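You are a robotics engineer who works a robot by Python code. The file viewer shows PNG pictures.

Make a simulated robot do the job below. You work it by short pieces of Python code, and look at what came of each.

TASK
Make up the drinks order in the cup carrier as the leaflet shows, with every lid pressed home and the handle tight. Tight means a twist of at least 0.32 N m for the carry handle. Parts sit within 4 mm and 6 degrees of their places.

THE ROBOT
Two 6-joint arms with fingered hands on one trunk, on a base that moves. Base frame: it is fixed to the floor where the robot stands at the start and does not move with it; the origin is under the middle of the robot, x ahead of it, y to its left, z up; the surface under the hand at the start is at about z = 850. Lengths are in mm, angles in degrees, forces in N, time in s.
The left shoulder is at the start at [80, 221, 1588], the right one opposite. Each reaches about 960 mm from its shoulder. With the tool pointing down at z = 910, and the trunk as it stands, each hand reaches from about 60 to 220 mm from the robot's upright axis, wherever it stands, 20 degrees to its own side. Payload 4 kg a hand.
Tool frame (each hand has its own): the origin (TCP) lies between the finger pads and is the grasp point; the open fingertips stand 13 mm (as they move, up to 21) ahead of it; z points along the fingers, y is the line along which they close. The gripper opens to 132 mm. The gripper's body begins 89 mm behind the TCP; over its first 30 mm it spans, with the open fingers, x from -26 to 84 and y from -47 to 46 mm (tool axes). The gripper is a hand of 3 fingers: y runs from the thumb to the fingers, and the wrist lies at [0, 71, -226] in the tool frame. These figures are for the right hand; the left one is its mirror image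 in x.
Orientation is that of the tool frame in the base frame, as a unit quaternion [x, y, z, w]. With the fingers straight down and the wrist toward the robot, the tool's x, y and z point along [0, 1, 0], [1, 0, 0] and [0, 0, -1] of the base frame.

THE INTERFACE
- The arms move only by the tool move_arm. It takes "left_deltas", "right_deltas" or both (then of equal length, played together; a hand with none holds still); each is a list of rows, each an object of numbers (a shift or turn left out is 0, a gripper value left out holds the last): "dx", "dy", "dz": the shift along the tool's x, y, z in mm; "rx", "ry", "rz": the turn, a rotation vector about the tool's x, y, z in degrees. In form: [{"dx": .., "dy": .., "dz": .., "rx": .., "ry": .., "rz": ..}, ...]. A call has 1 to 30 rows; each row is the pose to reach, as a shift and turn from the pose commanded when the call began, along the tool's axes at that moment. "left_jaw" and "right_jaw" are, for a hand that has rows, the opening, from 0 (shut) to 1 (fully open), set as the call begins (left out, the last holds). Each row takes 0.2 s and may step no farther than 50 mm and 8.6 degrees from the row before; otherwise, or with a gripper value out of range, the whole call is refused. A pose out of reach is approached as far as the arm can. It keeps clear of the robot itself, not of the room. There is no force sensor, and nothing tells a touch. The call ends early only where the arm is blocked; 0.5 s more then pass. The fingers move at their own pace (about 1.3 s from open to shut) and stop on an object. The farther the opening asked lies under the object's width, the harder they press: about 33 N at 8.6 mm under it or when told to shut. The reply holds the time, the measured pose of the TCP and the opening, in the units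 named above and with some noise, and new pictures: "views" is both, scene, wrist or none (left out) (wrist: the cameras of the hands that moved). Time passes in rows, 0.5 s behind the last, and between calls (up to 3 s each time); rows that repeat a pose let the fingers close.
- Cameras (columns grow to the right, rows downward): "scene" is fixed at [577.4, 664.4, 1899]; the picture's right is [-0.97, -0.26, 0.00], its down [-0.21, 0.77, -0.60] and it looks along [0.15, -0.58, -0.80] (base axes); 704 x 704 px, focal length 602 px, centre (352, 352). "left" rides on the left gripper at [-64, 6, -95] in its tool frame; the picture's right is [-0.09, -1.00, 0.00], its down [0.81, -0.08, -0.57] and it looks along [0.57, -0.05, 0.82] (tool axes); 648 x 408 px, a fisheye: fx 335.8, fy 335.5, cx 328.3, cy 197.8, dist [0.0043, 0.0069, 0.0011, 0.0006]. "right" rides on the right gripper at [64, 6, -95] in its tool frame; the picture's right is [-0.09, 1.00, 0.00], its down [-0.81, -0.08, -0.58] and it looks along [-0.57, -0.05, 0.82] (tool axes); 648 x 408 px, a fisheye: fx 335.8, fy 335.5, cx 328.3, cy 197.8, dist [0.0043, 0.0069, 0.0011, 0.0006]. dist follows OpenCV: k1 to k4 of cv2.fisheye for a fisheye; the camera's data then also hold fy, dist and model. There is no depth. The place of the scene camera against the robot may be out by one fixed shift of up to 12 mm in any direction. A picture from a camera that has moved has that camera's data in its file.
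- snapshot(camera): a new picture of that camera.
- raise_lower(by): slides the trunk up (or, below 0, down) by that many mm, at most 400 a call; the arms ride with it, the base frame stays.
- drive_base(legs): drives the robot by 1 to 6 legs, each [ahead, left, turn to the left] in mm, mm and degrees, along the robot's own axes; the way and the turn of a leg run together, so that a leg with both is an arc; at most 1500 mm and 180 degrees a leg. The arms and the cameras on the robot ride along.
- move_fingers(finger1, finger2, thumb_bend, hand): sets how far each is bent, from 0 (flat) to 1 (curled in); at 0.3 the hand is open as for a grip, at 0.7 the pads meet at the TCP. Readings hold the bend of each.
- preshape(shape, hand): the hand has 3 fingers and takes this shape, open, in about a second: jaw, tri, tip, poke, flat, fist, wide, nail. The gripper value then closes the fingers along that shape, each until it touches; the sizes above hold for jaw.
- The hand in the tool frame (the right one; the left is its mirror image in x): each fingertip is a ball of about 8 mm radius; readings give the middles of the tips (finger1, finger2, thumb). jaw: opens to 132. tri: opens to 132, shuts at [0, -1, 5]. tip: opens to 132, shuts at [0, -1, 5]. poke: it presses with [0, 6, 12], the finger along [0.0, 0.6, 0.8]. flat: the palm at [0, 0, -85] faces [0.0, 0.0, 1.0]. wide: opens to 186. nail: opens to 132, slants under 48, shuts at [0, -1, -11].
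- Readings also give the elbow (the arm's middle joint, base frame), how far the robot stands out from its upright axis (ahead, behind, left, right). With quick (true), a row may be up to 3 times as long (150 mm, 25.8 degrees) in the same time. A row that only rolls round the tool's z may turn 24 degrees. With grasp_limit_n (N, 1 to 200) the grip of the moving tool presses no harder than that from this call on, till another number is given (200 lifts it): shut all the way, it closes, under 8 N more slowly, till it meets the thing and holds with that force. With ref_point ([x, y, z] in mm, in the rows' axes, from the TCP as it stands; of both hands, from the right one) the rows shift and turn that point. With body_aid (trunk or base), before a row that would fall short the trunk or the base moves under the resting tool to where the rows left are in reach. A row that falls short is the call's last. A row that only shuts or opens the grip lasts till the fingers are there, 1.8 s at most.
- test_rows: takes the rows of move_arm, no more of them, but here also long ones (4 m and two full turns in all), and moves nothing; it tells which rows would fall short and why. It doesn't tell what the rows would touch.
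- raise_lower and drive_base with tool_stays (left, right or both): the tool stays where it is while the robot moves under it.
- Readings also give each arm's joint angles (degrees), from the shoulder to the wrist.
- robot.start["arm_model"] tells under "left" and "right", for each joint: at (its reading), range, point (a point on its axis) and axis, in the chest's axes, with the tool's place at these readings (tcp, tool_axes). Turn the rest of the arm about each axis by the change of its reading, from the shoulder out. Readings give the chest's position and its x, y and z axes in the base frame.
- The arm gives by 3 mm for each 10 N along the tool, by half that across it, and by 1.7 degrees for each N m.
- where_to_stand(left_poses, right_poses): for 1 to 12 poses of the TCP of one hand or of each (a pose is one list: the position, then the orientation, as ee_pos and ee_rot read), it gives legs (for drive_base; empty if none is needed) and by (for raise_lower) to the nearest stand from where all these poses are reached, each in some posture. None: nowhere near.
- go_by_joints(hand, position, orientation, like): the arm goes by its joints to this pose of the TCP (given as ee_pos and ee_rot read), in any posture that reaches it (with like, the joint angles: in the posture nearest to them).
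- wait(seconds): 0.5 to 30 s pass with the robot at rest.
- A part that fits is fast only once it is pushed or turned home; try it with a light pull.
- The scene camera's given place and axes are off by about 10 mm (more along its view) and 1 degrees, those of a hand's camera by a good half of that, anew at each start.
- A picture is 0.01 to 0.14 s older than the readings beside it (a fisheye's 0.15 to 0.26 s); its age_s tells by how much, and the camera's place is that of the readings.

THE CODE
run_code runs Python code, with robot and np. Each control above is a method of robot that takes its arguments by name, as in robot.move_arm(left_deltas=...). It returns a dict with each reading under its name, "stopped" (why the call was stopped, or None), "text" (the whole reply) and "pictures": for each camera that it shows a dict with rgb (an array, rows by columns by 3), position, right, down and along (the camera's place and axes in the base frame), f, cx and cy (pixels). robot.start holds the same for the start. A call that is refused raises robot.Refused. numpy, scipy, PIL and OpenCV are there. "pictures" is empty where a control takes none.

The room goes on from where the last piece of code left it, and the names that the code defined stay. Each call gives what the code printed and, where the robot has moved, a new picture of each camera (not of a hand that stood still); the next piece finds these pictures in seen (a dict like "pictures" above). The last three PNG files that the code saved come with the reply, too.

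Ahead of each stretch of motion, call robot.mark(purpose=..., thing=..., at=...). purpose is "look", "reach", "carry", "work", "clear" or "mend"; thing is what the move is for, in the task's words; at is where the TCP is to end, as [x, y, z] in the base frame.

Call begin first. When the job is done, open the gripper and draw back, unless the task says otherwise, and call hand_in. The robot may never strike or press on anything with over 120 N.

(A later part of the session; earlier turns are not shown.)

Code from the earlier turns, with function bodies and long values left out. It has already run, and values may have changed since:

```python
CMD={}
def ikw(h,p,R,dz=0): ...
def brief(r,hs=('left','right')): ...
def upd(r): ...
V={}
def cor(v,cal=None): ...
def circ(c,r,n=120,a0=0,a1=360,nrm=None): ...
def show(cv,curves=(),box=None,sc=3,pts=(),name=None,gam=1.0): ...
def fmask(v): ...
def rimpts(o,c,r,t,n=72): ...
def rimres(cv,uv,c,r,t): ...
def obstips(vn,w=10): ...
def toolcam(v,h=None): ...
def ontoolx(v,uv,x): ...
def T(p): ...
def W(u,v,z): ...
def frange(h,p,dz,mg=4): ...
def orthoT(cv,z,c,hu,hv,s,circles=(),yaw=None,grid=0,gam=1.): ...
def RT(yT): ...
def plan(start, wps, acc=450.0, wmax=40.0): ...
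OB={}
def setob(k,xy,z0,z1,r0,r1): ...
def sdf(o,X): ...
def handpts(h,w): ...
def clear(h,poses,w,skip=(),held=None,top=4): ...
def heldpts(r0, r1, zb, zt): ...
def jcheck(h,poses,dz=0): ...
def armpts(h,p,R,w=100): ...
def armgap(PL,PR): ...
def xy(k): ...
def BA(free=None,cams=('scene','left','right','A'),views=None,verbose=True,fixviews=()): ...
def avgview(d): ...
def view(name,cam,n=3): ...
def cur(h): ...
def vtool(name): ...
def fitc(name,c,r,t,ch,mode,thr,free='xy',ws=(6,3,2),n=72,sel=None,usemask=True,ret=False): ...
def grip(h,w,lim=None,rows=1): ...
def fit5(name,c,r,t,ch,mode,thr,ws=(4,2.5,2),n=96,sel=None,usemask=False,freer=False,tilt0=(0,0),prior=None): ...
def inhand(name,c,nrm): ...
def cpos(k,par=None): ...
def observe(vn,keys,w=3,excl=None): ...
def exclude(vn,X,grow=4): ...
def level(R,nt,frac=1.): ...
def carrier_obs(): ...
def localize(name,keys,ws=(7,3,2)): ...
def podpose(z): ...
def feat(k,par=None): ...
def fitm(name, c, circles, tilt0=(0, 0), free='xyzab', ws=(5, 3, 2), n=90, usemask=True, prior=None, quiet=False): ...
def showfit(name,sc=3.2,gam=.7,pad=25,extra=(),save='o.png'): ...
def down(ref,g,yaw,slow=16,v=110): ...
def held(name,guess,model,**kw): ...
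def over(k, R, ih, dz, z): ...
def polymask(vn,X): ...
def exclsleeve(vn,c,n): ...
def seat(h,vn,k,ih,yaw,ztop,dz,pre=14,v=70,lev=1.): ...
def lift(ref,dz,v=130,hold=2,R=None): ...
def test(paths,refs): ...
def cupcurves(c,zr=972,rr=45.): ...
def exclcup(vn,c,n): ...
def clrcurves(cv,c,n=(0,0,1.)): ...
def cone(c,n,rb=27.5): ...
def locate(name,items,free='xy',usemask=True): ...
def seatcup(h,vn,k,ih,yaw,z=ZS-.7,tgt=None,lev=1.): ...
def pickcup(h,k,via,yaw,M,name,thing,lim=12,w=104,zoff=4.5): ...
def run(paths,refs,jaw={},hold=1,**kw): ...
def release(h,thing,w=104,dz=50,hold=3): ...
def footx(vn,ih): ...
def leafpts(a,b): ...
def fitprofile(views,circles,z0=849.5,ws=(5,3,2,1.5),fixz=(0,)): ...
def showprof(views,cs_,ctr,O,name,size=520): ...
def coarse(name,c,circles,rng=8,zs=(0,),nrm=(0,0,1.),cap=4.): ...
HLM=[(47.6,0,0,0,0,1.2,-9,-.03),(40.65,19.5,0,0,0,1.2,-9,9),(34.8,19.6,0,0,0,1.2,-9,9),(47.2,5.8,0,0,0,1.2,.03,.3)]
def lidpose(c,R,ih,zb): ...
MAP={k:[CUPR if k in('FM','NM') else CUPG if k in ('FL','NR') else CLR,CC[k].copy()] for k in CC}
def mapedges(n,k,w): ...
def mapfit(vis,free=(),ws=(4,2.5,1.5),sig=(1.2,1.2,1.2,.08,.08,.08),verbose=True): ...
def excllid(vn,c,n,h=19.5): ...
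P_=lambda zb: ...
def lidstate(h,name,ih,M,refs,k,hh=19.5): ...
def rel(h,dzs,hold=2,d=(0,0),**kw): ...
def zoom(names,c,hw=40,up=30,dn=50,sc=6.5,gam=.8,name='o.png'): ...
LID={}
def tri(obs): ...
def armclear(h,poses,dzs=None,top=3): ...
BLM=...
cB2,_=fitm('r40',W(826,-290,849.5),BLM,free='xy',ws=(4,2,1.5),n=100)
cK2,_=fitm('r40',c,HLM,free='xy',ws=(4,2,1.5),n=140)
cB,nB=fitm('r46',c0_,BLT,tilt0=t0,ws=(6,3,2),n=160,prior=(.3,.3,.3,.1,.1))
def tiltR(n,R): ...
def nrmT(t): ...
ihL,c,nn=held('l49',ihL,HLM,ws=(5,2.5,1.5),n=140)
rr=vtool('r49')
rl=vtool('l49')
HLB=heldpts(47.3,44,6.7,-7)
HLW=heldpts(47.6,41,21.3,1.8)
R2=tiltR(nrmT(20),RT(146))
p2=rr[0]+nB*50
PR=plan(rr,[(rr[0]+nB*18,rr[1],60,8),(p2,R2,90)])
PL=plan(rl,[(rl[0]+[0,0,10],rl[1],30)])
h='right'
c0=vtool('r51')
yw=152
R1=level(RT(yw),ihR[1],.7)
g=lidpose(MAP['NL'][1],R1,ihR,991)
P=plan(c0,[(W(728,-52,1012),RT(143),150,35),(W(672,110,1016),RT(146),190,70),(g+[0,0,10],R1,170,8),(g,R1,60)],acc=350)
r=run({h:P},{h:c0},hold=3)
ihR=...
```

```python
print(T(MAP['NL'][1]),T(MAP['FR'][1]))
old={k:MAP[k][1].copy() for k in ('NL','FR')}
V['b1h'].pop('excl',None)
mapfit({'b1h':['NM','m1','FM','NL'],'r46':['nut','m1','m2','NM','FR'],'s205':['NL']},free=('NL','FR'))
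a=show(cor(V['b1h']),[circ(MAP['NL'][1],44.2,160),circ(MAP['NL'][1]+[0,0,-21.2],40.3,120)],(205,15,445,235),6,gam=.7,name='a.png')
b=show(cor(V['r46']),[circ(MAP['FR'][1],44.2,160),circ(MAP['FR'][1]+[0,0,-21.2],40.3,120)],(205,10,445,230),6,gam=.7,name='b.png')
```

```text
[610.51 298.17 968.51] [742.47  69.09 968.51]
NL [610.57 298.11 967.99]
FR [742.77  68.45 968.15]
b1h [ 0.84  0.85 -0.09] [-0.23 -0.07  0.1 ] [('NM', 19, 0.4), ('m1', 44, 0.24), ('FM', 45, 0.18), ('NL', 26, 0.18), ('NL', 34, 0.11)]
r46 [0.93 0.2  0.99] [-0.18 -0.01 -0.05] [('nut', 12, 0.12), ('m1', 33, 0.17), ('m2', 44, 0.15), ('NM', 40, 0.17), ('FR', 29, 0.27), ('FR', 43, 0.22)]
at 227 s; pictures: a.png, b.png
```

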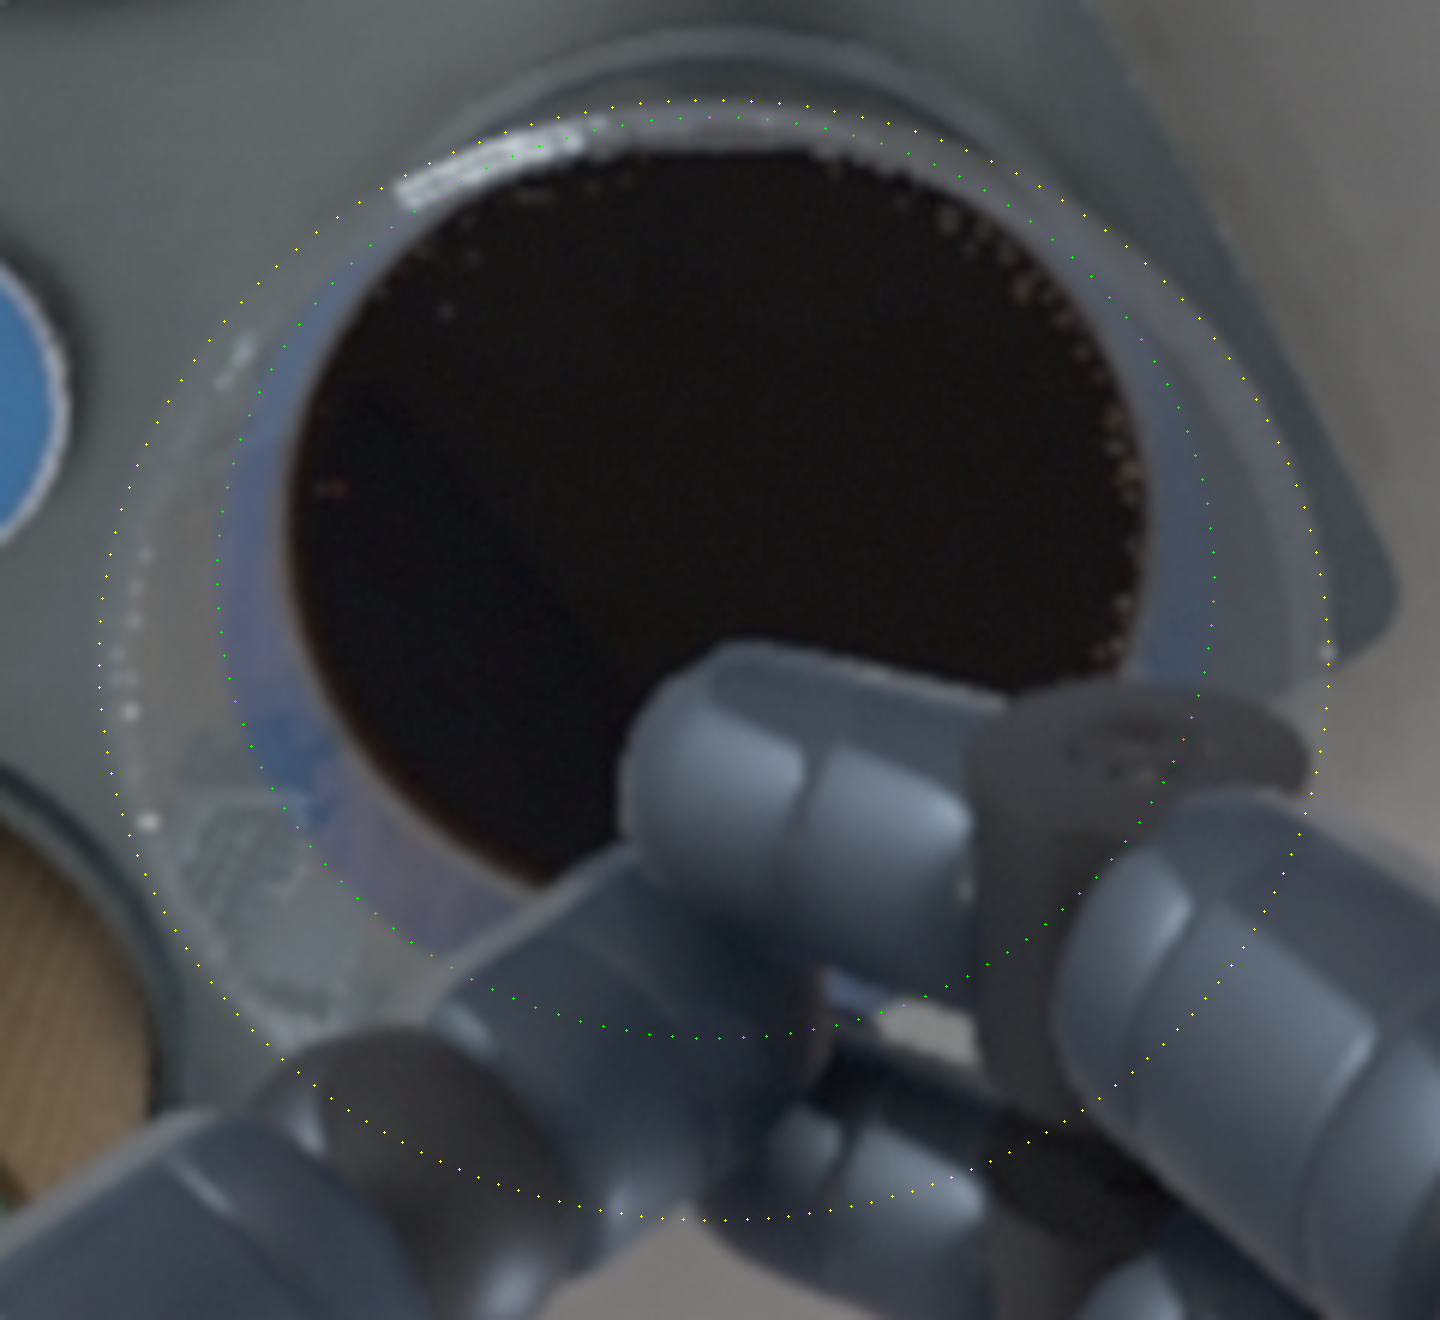

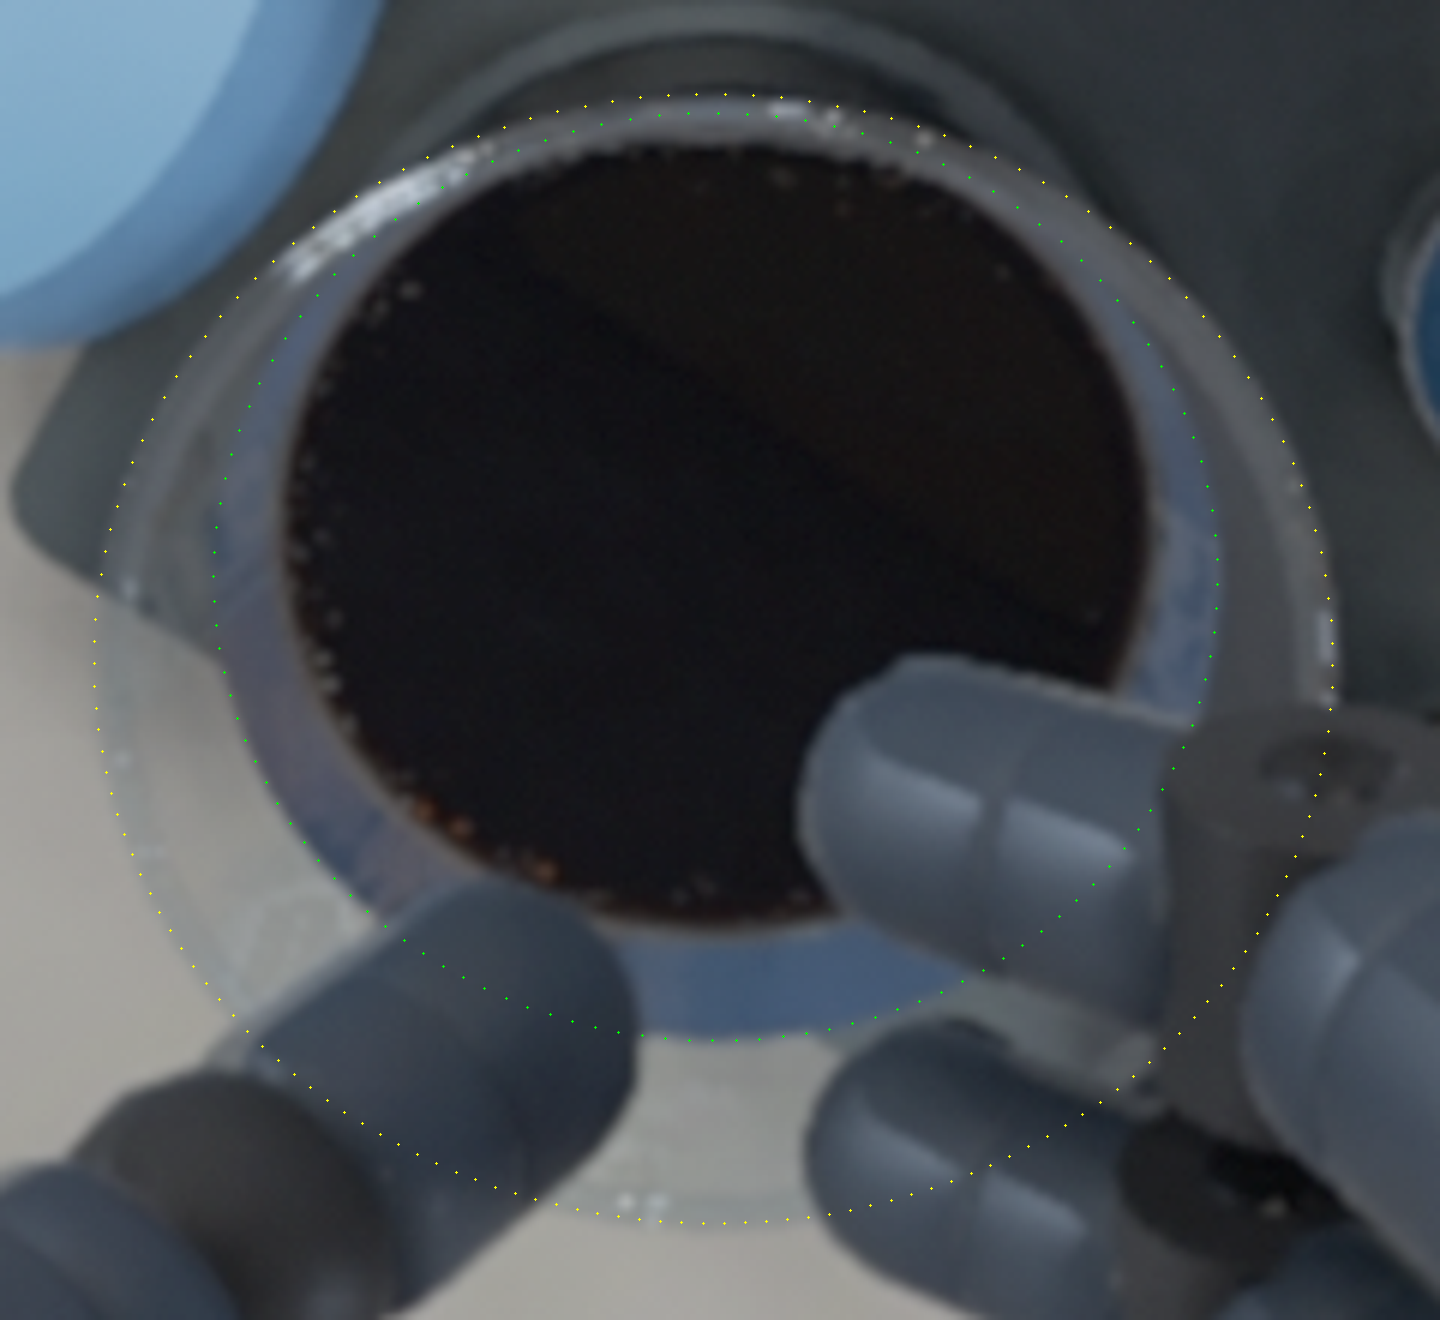

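```python
MAP['NL'][1]=W(610.55,298.14,968.5); MAP['FR'][1]=W(742.65,68.7,968.5)
h='right'; ref=vtool('r52'); R1=level(RT(152),ihR[1],.8)
P=plan(ref,[(lidpose(MAP['NL'][1],R1,ihR,977),R1,50,3),(lidpose(MAP['NL'][1],R1,ihR,963.5),R1,18)])
r=run({h:P},{h:ref},hold=3)
ihR,c,nn=lidstate(h,'r53',ihR,BLM,['NM','m1','FM'],'NL',13.7); print(ihR)
view('s53','scene'); zoom(['s52','s53'],MAP['NL'][1],sc=9)
```

```text
t=228.9 right: T[610.65 298.06 971.56] err [ 0.92 -0.81  0.84] yawT 152.3 tilt [-0.85  0.45] grip 84.9 chestz 1586.3
  in hand [ 0.13 -1.08  6.89] [-0.42  1.49]
  lid rel. rim [ 0.25 -0.58 -3.81] lean [0.03 0.88] tcp-cmd [ 0.32 -0.73  0.88] corr [0.01 0.43 0.45] tips [[12.5, 49.5, 5.8], [-12.0, 50.3, 4.9], [0.5, -52.7, 3.5]] [(27, 0.15, 0.16), (61, -0.09, 0.15), (103, 0.23, 0.28), (16, -0.32, 0.32)]
(array([ 0.13, -1.08,  6.89]), array([-0.01,  0.03, -1.  ]))
at 229 s; pictures: scene, right, o.png
```

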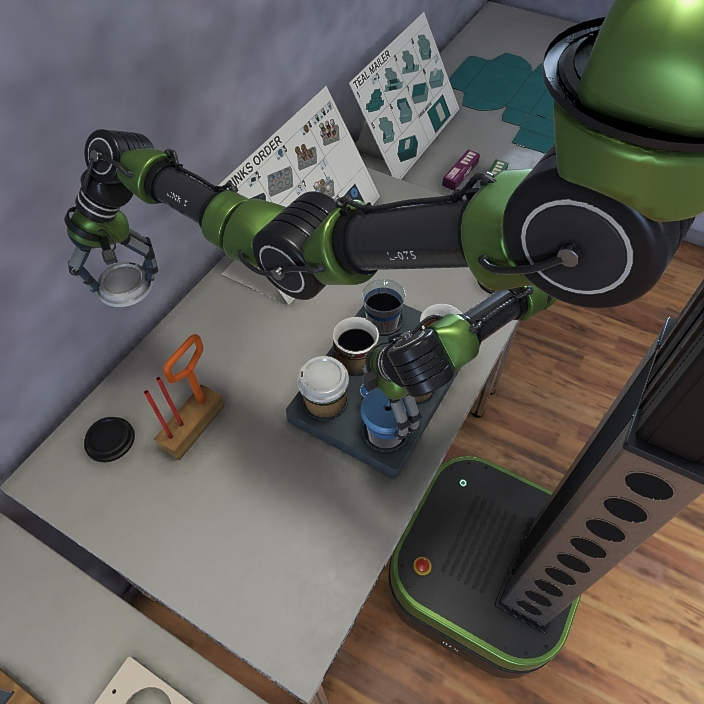

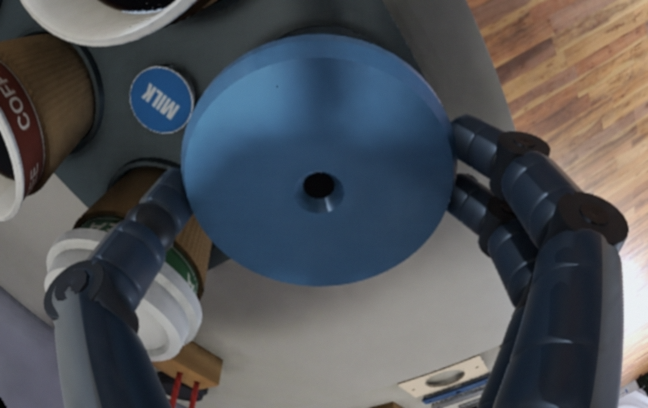

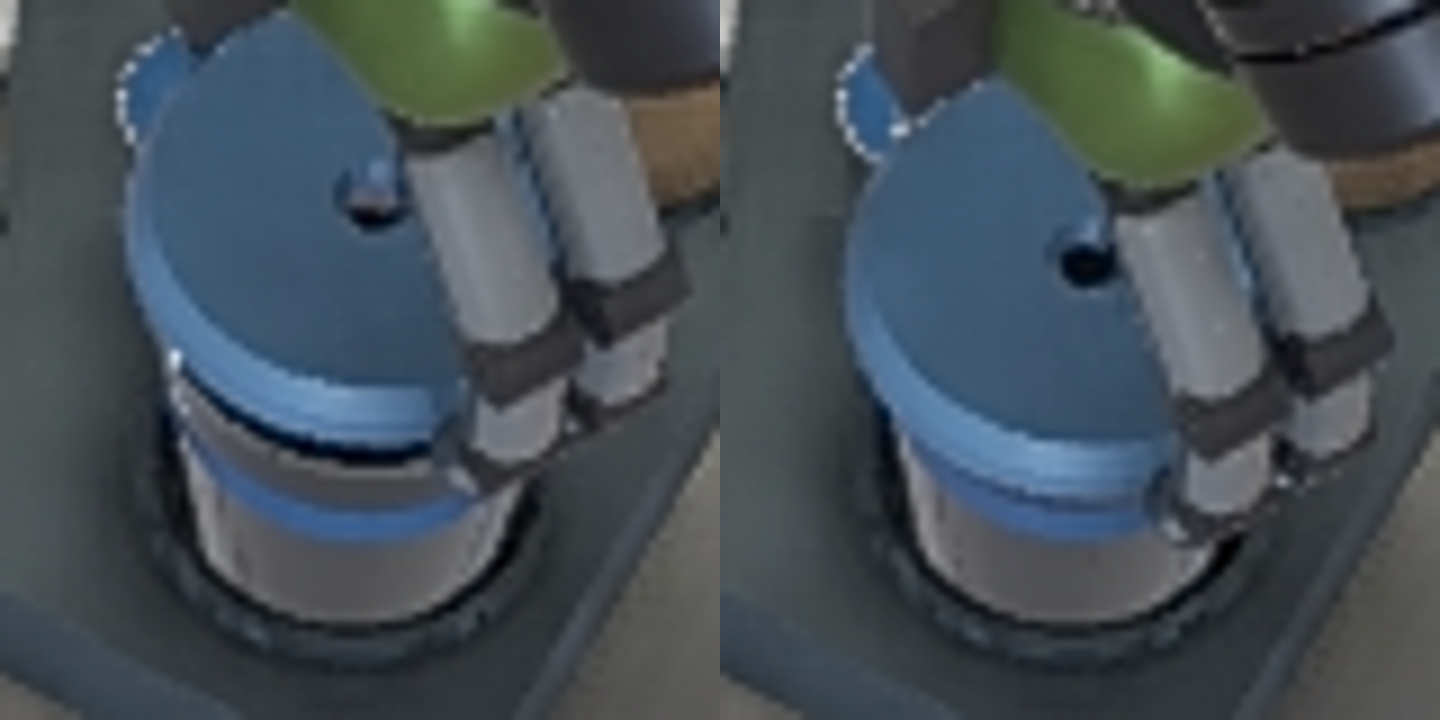

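```python
robot.mark(purpose='work',thing='blue lid',at=list(map(float,CMD[h][0]-[0,0,3])))
r=rel(h,[0,-1.5,-3,-4.5],hold=3,grasp_limit_n=20)
ihR,c,nn=lidstate(h,'r54',ihR,BLM,['NM','m1','FM'],'NL',13.7)
```

```text
t=230.4 right: T[609.74 298.41 969.87] err [ 0.01 -0.46  3.65] yawT 152.3 tilt [-0.77  0.53] grip 84.4 chestz 1586.8
  in hand [-0.01 -0.73  6.39] [-0.65  1.5 ]
  lid rel. rim [ 0.12 -0.03 -4.85] lean [-0.01  1.03] tcp-cmd [ 0.41 -0.46  3.84] corr [0.92 0.39 0.58] tips [[12.5, 49.5, 5.8], [-12.0, 50.3, 4.9], [0.5, -52.7, 3.5]] [(28, 0.21, 0.21), (61, -0.04, 0.16), (94, 0.1, 0.22), (17, -0.27, 0.27)]
at 230 s; pictures: scene
```

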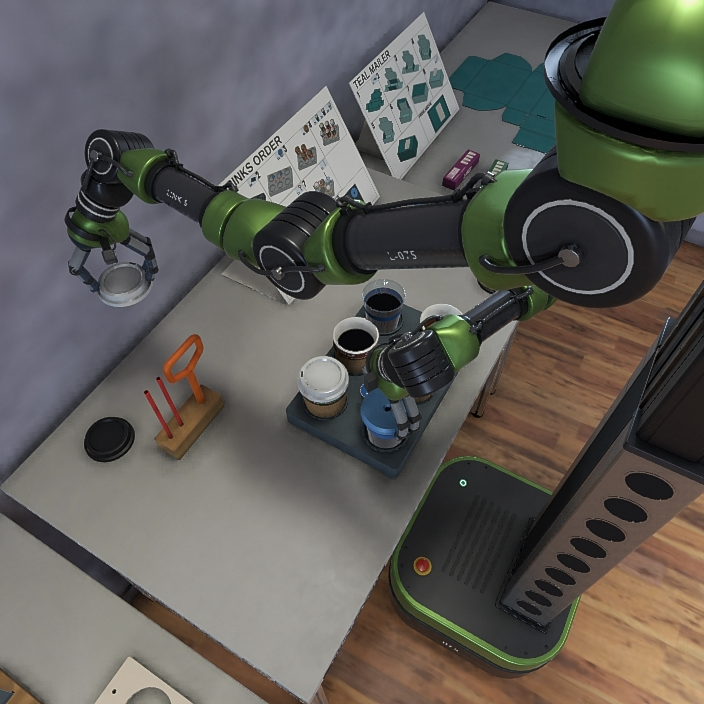

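```python
r=rel(h,[-1.5,-3],hold=3)
ihR,c,nn=lidstate(h,'r55',ihR,BLM,['NM','m1','FM'],'NL',13.7); view('s55','scene')
```

```text
t=231.5 right: T[611.01 298.11 968.44] err [ 1.28 -0.76  5.22] yawT 152.4 tilt [-0.56  0.54] grip 84.3 chestz 1587.1
  in hand [ 0.06 -0.63  5.84] [-0.71  1.49]
  lid rel. rim [ 0.08  0.07 -5.14] lean [-0.13  1.03] tcp-cmd [ 0.46 -0.35  5.99] corr [-0.23  0.74  1.17] tips [[12.5, 49.5, 5.8], [-12.0, 50.3, 4.9], [0.5, -52.7, 3.5]] [(28, 0.16, 0.18), (60, -0.06, 0.16), (94, 0.13, 0.18), (17, -0.21, 0.21)]
at 232 s; pictures: scene
```

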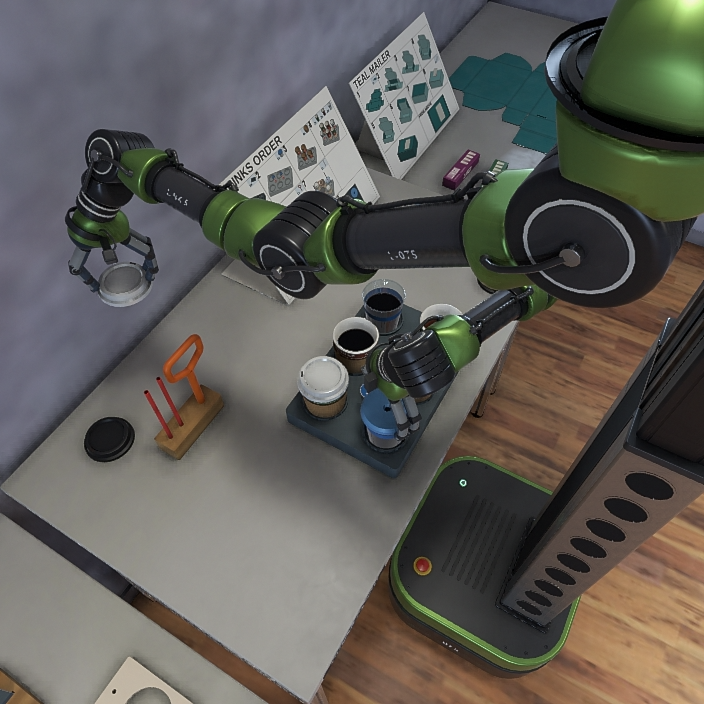

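```python
r=rel(h,[4.5,9,13,16],hold=3)
ihR,c,nn=lidstate(h,'r56',ihR,BLM,['NM','m1','FM'],'NL',13.7); view('s56','scene'); zoom(['s55','s56'],MAP['NL'][1],sc=10)
```

```text
t=233.0 right: T[610.4  297.   978.13] err [ 0.68 -1.87 -1.09] yawT 152.2 tilt [-0.86  0.39] grip 84.3 chestz 1586.9
  in hand [ 0.05 -0.71  7.18] [-0.33  1.42]
  lid rel. rim [-0.2  -1.2   2.53] lean [0.04 0.83] tcp-cmd [ 0.17 -1.58 -1.  ] corr [0.12 0.6  0.49] tips [[12.5, 49.5, 5.8], [-12.0, 50.3, 4.9], [0.5, -52.7, 3.5]] [(27, 0.16, 0.16), (60, -0.07, 0.14), (105, 0.22, 0.31), (15, -0.38, 0.38)]
at 233 s; pictures: scene, right, o.png
```

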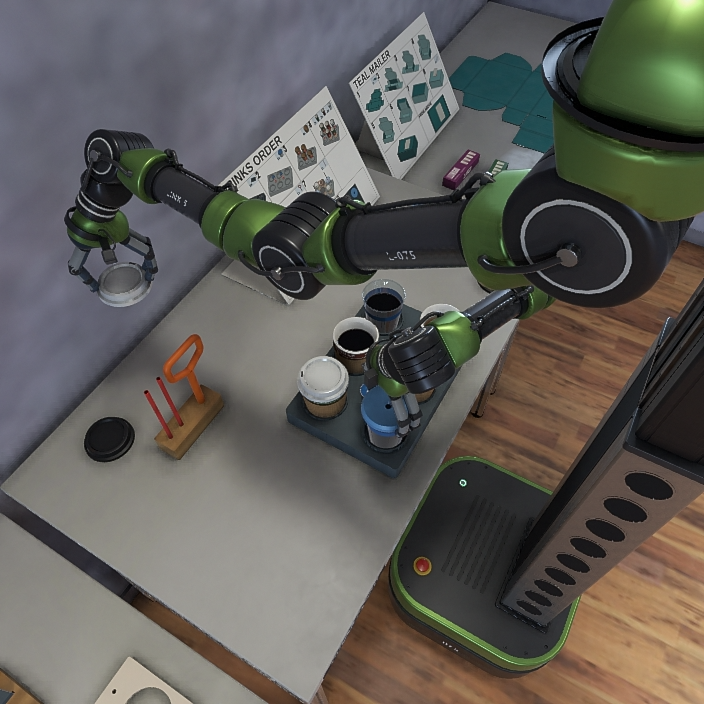

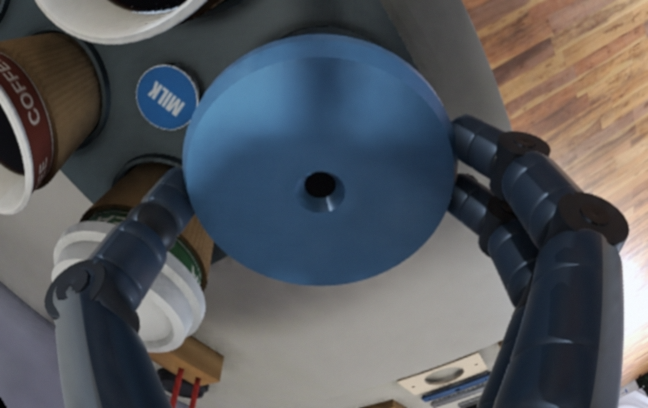

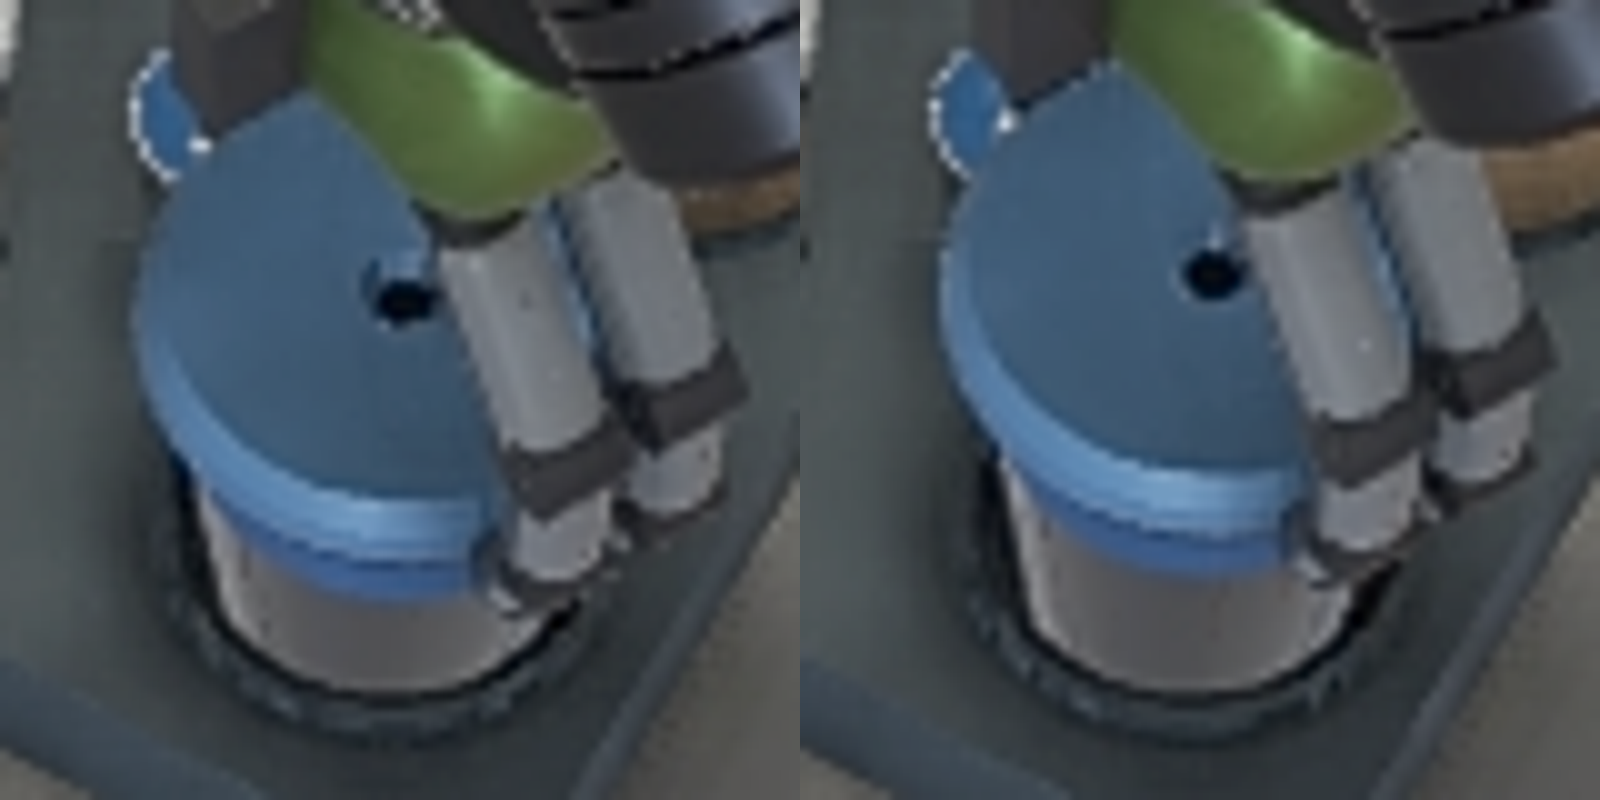

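```python
r=rel(h,[-4.5,-8.6],hold=1,d=(0.2,2.0))
setob('cNL',W(610.6,299,0),855,978,34,48)
r=release(h,'blue lid',w=104,dz=48)
view('r57','right'); view('s57','scene'); view('l57','left')
mapfit({'r57':['NM','m1','FM']})
LID['NL'],nn=fitm('r57',W(610.6,299,963.5),BLM,ws=(4,2,1.5),n=140)
ihL,c,nn=held('l57',ihL,HLM,ws=(5,2.5,1.5),n=140)
```

```text
t=233.8 right: T[611.28 300.02 970.01] err [ 1.35 -0.85 -0.61] yawT 152.2 tilt [-0.81  0.32] grip 84.3 chestz 1587.0
t=236.5 right: T[ 609.67  299.29 1018.23] err [-1.61 -0.74  0.23] yawT 152.4 tilt [-0.9   0.43] grip 102.5 chestz 1586.9
r57 [ 0.22  0.27 -1.65] [-0.19 -0.03  0.05] [('NM', 17, 0.31), ('m1', 42, 0.19), ('FM', 49, 0.15)]
r57 fit T [610.68 299.67 963.31] lean [0.01 1.12] [(28, 0.16, 0.17), (47, -0.03, 0.11), (106, 0.17, 0.25), (43, -0.11, 0.23)]
l57 fit T [1097.14  376.   1100.47] lean [ 0.26 -0.29] [(30, 0.15, 0.16), (95, -0.09, 0.27), (116, 0.01, 0.3), (14, -0.35, 0.76)]
  in hand [-0.53 -1.28 21.33] [0.38 0.04]
at 237 s; pictures: scene, right
```

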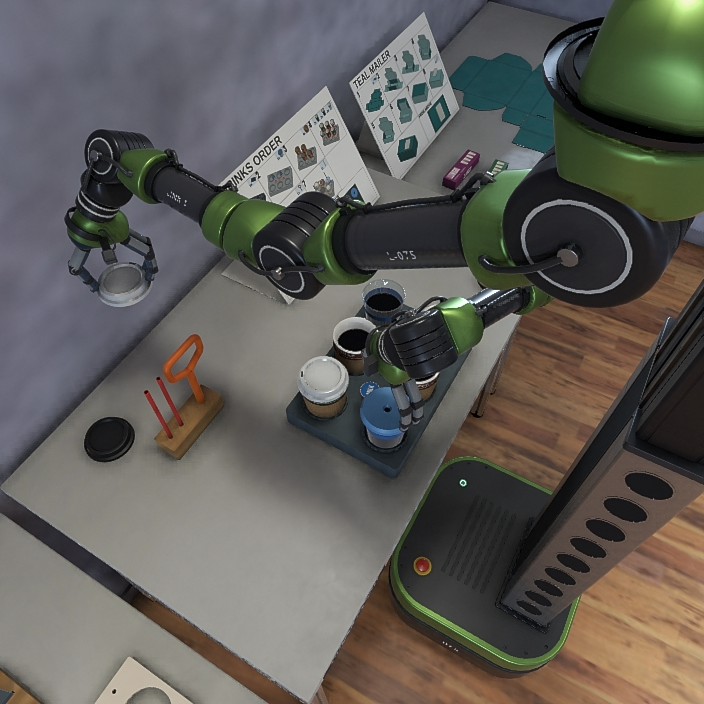

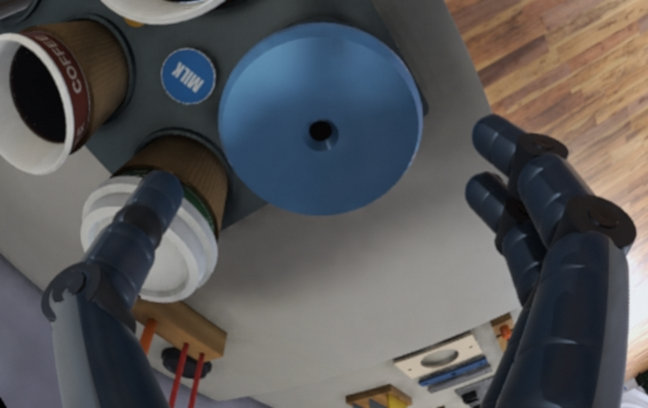

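```python
rr=vtool('r57'); rl=vtool('l57')
print(frange('left',lidpose(MAP['NR'][1],RT(-160),ihL,992.5),0),'|',frange('left',lidpose(MAP['NR'][1],RT(-160),ihL,956),0),'|',frange('right',cK2+[0,0,72],0),'|',frange('right',cK2+[0,0,21],0))
ywL=-158; RL=level(RT(ywL),ihL[1],.7); gL=lidpose(MAP['NR'][1],RL,ihL,992.5)
for ywR,via in ((105,(670,-130,990)),(105,(690,-150,970)),(115,(680,-140,975))):
    gR=cK2+[0,0,70]
    PR=plan(rr,[(W(668,60,1022),135,220,70),(W(*via),ywR+8,220,50),(gR+[0,0,10],ywR,160,10),(gR,ywR,70)])
    PL=plan(rl,[(W(880,285,1105),-140,190,80),(gL+[0,0,14],RL,190,12),(gL,RL,60)]); PL=[rl]*max(0,len(PR)-len(PL))+PL
    print(len(PR),len(PL),jcheck('right',PR),jcheck('left',PL)); print(clear('right',PR,110),clear('left',PL,73,held=HLW),armclear('left',PL),armgap(PL,PR))
    print(test({'left':PL,'right':PR},{'left':rl,'right':rr})[:250])
```

```text
60..115 135..-140 | 60..115 135..-130 | 60..135 150..-100 | 60..135 150..-80
16 19 margin 12 maxstep 10 elbow z 1210 q [  23.  -30.    0.  110.  -37.  -58. -114.] margin 16 maxstep 11 elbow z 1211 q [-67.  -2.   0. 103. -40. -98. -98.]
{'cNR': 25, 'cNL': 27, 'cFR': 37, 'cNM': 37} {'cNR': 23, 'handle': 30, 'cNM': 32, 'slNR': 46} {'wall': 85, 'cNR': 166, 'cNM': 180} 20
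right hand would fall short: row 14, 15, 16, 17, 18, 19 (row 14: the arm would meet the robot's body; short by 5.0 mm and 0.0 degrees; no clear posture reaches the last pose from here; it does with the base 0.0 mm ahead and 100.0 to the left; it does
17 19 margin 12 maxstep 9 elbow z 1210 q [  23.  -30.    0.  110.  -37.  -58. -114.] margin 16 maxstep 11 elbow z 1211 q [-67.  -2.   0. 103. -40. -98. -98.]
{'cNR': 20, 'cNL': 27, 'cFR': 36, 'cNM': 36} {'cNR': 23, 'handle': 30, 'cNM': 32, 'slNR': 46} {'wall': 85, 'cNR': 166, 'cNM': 180} 17
right hand would fall short: row 15, 16, 17, 18, 19 (row 15: the arm would meet the robot's body; short by 9.0 mm and 1.0 degrees; no clear posture reaches the last pose from here; it does with the base 0.0 mm ahead and 100.0 to the left; it does wit
16 19 margin 12 maxstep 10 elbow z 1210 q [  26.  -32.    0.  111.  -32.  -51. -126.] margin 16 maxstep 11 elbow z 1211 q [-67.  -2.   0. 103. -40. -98. -98.]
{'cNR': 20, 'cNL': 27, 'cFR': 36, 'cNM': 37} {'cNR': 23, 'handle': 30, 'cNM': 32, 'slNR': 46} {'wall': 85, 'cNR': 166, 'cNM': 180} 20
right hand would fall short: row 14, 15, 16, 17, 18, 19 (row 14: the arm would meet the robot's body; short by 20.0 mm and 1.0 degrees; no clear posture reaches the last pose from here; it does with the base 0.0 mm ahead and 100.0 to the left; it doe
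at 237 s; pictures: scene
```

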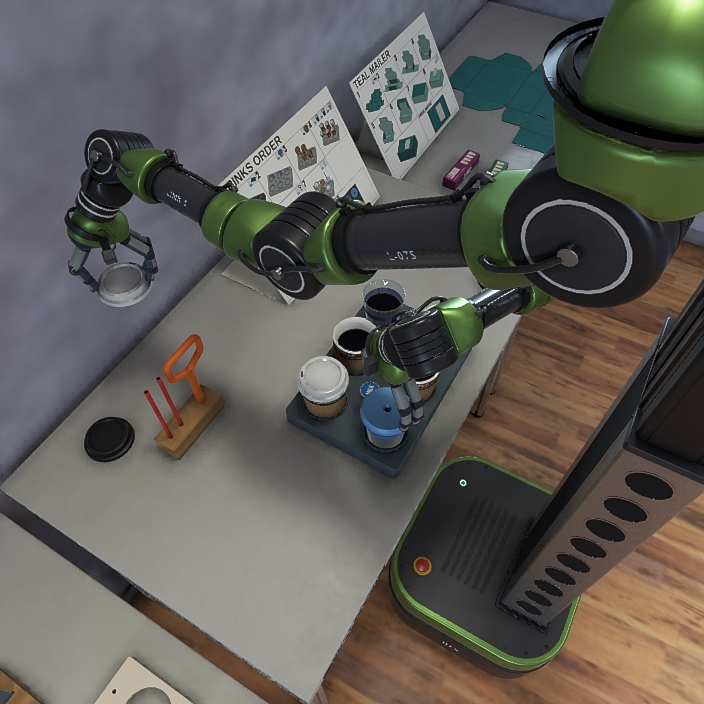

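```python
print(frange('right',cB2+[0,0,70],0),'|',frange('right',cB2+[0,0,13],0))
ywR=120; gR=cB2+[0,0,62]
PR=plan(rr,[(W(720,-10,1022),132,220,70),(gR+[0,0,14]+W(-6,16,0),ywR,220,12),(gR,ywR,70)])
PL=plan(rl,[(W(880,285,1108),-140,190,80),(gL+[0,0,14],RL,190,12),(gL,RL,60)]); PL=[rl]*max(0,len(PR)-len(PL))+PL
print(len(PR),len(PL),jcheck('right',PR),jcheck('left',PL)); print(clear('right',PR,106),clear('left',PL,73,held=HLW),armclear('left',PL),armgap(PL,PR))
print(test({'left':PL,'right':PR},{'left':rl,'right':rr})[:250])
print(clear('left',[(lidpose(MAP['NR'][1],RL,ihL,962),RL)]*2,106,skip=('cNR','slNR')))
```

```text
60..140 160..-60 | 60..145 160..-90
18 19 margin 12 maxstep 8 elbow z 1210 q [  24.    8.    0.   74.  -29.  -52. -132.] margin 16 maxstep 11 elbow z 1211 q [-67.  -2.   0. 103. -40. -98. -98.]
{'cNL': 27, 'cFR': 33, 'B2': 34, 'cFM': 35} {'cNR': 23, 'handle': 32, 'cNM': 32, 'slNR': 46} {'wall': 85, 'cNR': 166, 'cNM': 180} 13
ok
{'cFR': 28, 'cNM': 56, 'slNM': 62, 'cFM': 66}
at 237 s; pictures: scene
```

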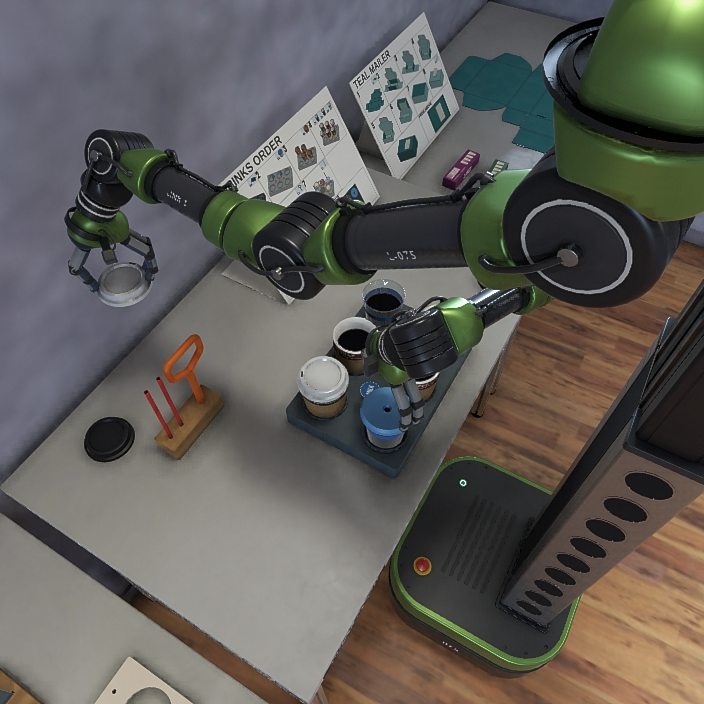

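```python
print([armgap([a],[b]) for a,b in zip(PL,PR+[PR[-1]]*5)])
for ywL in (-175,170,160):
    RL=level(RT(ywL),ihL[1],.7); gL=lidpose(MAP['NR'][1],RL,ihL,992.5)
    PL=plan(rl,[(W(880,295,1108),-150,180,80),(gL+[0,0,14],RL,170,12),(gL,RL,60)])
    print(ywL,len(PL),jcheck('left',PL),clear('left',PL,73,held=HLW),[armgap([a],[b]) for a,b in zip(PL,PR+[PR[-1]]*9)])
    gg=lidpose(MAP['NR'][1],RL,ihL,962); print('   ',clear('left',[(gg,RL)]*2,106,skip=('cNR','slNR')),armgap([(gg,RL)],[(cB2+[0,0,13],RT(120))]),test({'left':PL,'right':PR},{'left':rl,'right':rr})[:150])
```

```text
[80, 47, 14, 13, 36, 58, 77, 91, 99, 102, 109, 125, 130, 124, 107, 83, 55, 42, 40]
-175 20 margin 27 maxstep 12 elbow z 1210 q [ -67.   -5.    0.  106.  -37.  -87. -111.] {'cNR': 23, 'handle': 30, 'cNM': 32, 'slNR': 46} [79, 44, 12, 15, 40, 65, 88, 105, 117, 124, 135, 154, 162, 160, 146, 125, 96, 71, 59, 58]
    {'cFR': 20, 'cNM': 72, 'M2': 73, 'ringNR': 77} 60 ok
170 20 margin 30 maxstep 12 elbow z 1210 q [ -65.   -7.    0.  109.  -32.  -77. -125.] {'cNR': 23, 'handle': 30, 'cNM': 31, 'slNR': 46} [79, 44, 12, 15, 40, 65, 88, 106, 119, 127, 140, 160, 170, 169, 157, 136, 110, 88, 77, 76]
    {'cFR': 21, 'cNM': 57, 'slNM': 63, 'ringNR': 77} 79 ok
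160 20 margin 31 maxstep 12 elbow z 1210 q [ -64.   -9.    0.  110.  -28.  -72. -135.] {'cNR': 23, 'handle': 30, 'cNM': 31, 'cFR': 46} [79, 44, 12, 15, 40, 65, 88, 106, 120, 129, 144, 164, 175, 175, 165, 145, 120, 99, 89, 88]
    {'cFR': 25, 'cNM': 46, 'slNM': 54, 'ringNR': 77} 91 ok
at 237 s; pictures: scene
```

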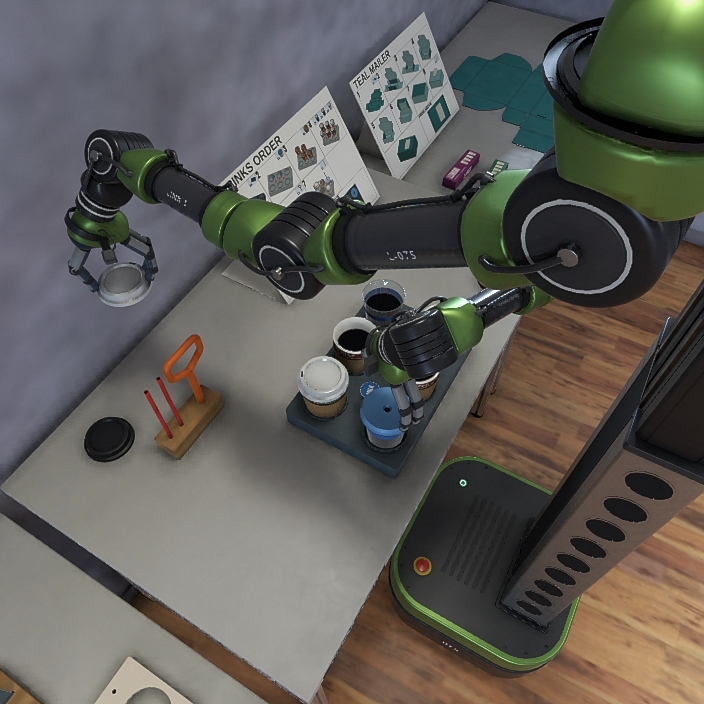

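```python
ywL=175; RL=level(RT(ywL),ihL[1],.7); gL=lidpose(MAP['NR'][1],RL,ihL,992.5)
PL=[rl]*4+plan(rl,[(W(880,295,1110),-150,190,80),(gL+[0,0,14],RL,190,12),(gL,RL,60)])
gap=armgap(PL,PR); print(len(PL),gap,clear('left',PL,73,held=HLW)); assert gap>55
robot.mark(purpose='carry',thing='white lid',at=list(map(float,lidpose(MAP['NR'][1],RL,ihL,964))))
r=run({'left':PL,'right':PR},{'left':rl,'right':rr},hold=3)
view('l58','left'); view('r58','right'); view('s58','scene')
ihL,c,nn=held('l58',ihL,HLM,ws=(4,2,1.5),n=140); excllid('l58',c,nn)
show(cor(V['l58']),[circ(MAP[k][1],44,120) for k in ('NR','FM','NM','FR')]+[circ(MAP['m2'][1],18.3,60),circ(MAP['nut'][1],11,40)],None,2.6,name='o.png')
```

```text
23 70 {'cNR': 23, 'cNM': 31, 'handle': 32, 'cFR': 46}
t=242.3 left: T[ 609.78   68.19 1012.97] err [-0.25 -2.06 -0.86] yawT 175.1 tilt [-0.14 -0.03] grip 72.4 chestz 1587.1
t=242.3 right: T[ 823.01 -292.87  911.98] err [-3.09 -3.6   0.48] yawT 119.7 tilt [-0.08  0.08] grip 102.5 chestz 1587.1
l58 fit T [611.1   68.23 991.22] lean [-0.02  0.05] [(22, 0.54, 0.61), (99, 0.07, 0.32), (114, -0.17, 0.3), (17, -0.11, 0.22)]
  in hand [-0.17 -1.37 21.75] [-0.01  0.16]
at 242 s; pictures: scene, right, left, o.png
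```

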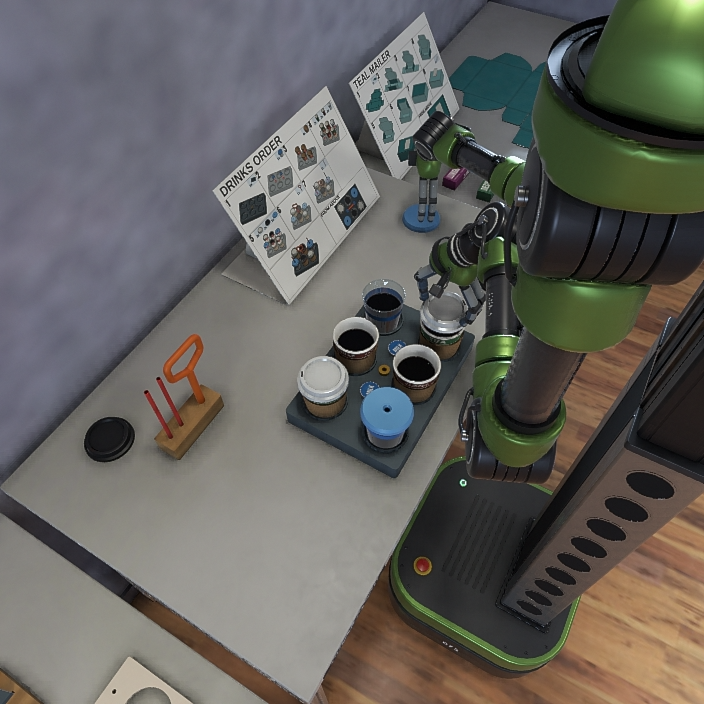

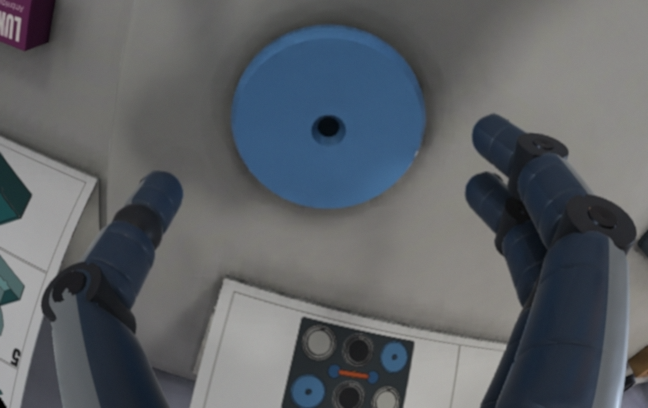

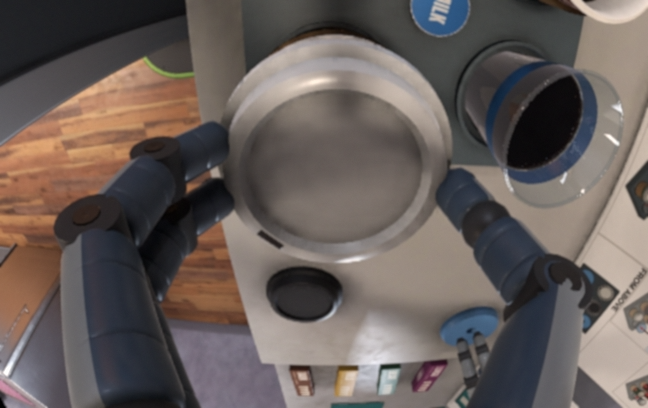

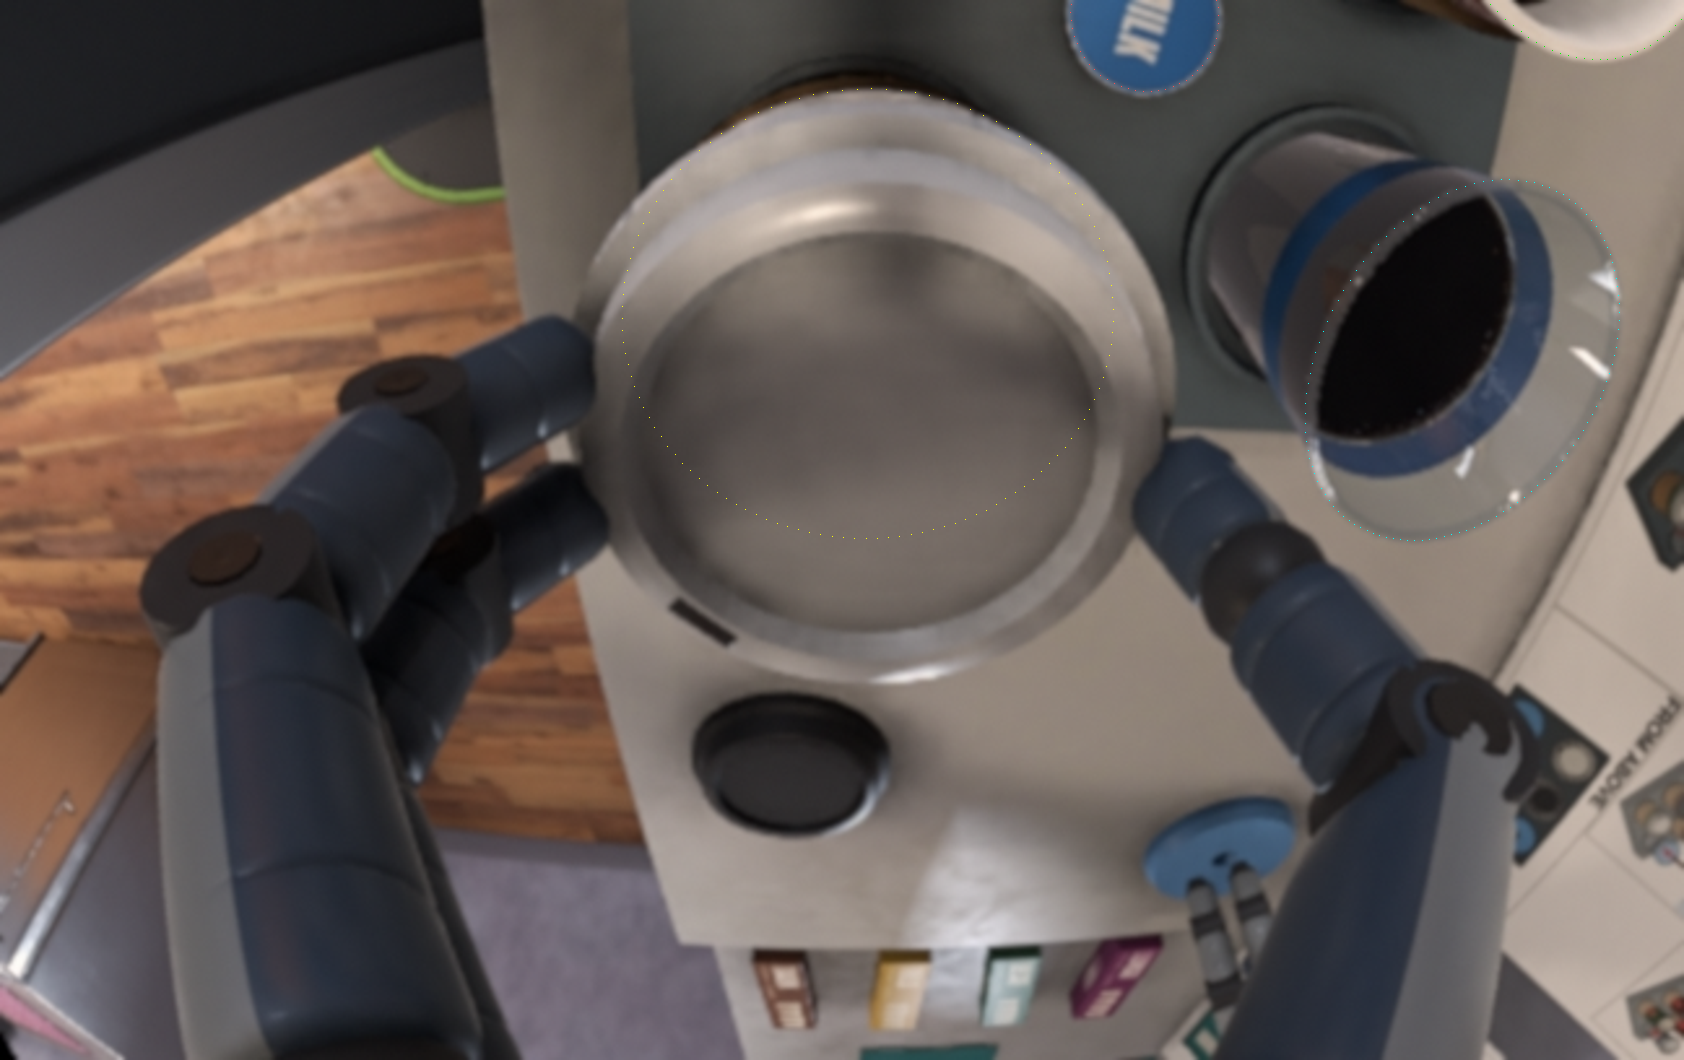

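```python
h='left'; mapfit({'l58':['FR','m2','FM']})
ref=vtool('l58'); cl=ref[0]+ref[1]@ihL[0]; print('lid by hand cam',T(cl),'rim',T(MAP['NR'][1]))
cs,_=fitm('s58',cl,HLM[:3],free='xy',ws=(2.5,1.5),n=100,usemask=False); showfit('s58',sc=14,pad=10)
```

```text
l58 [-0.18  0.34  0.61] [0.04 0.02 0.04] [('FR', 44, 0.17), ('FR', 47, 0.38), ('m2', 23, 0.21), ('FM', 15, 0.24)]
lid by hand cam [610.86  68.49 991.87] rim [611.33  70.57 969.18]
s58 fit T [610.95  68.71 991.87] lean [0. 0.] [(46, 0.18, 0.32), (88, 0.19, 0.43), (95, -0.14, 0.33)]
at 242 s; pictures: o.png
```

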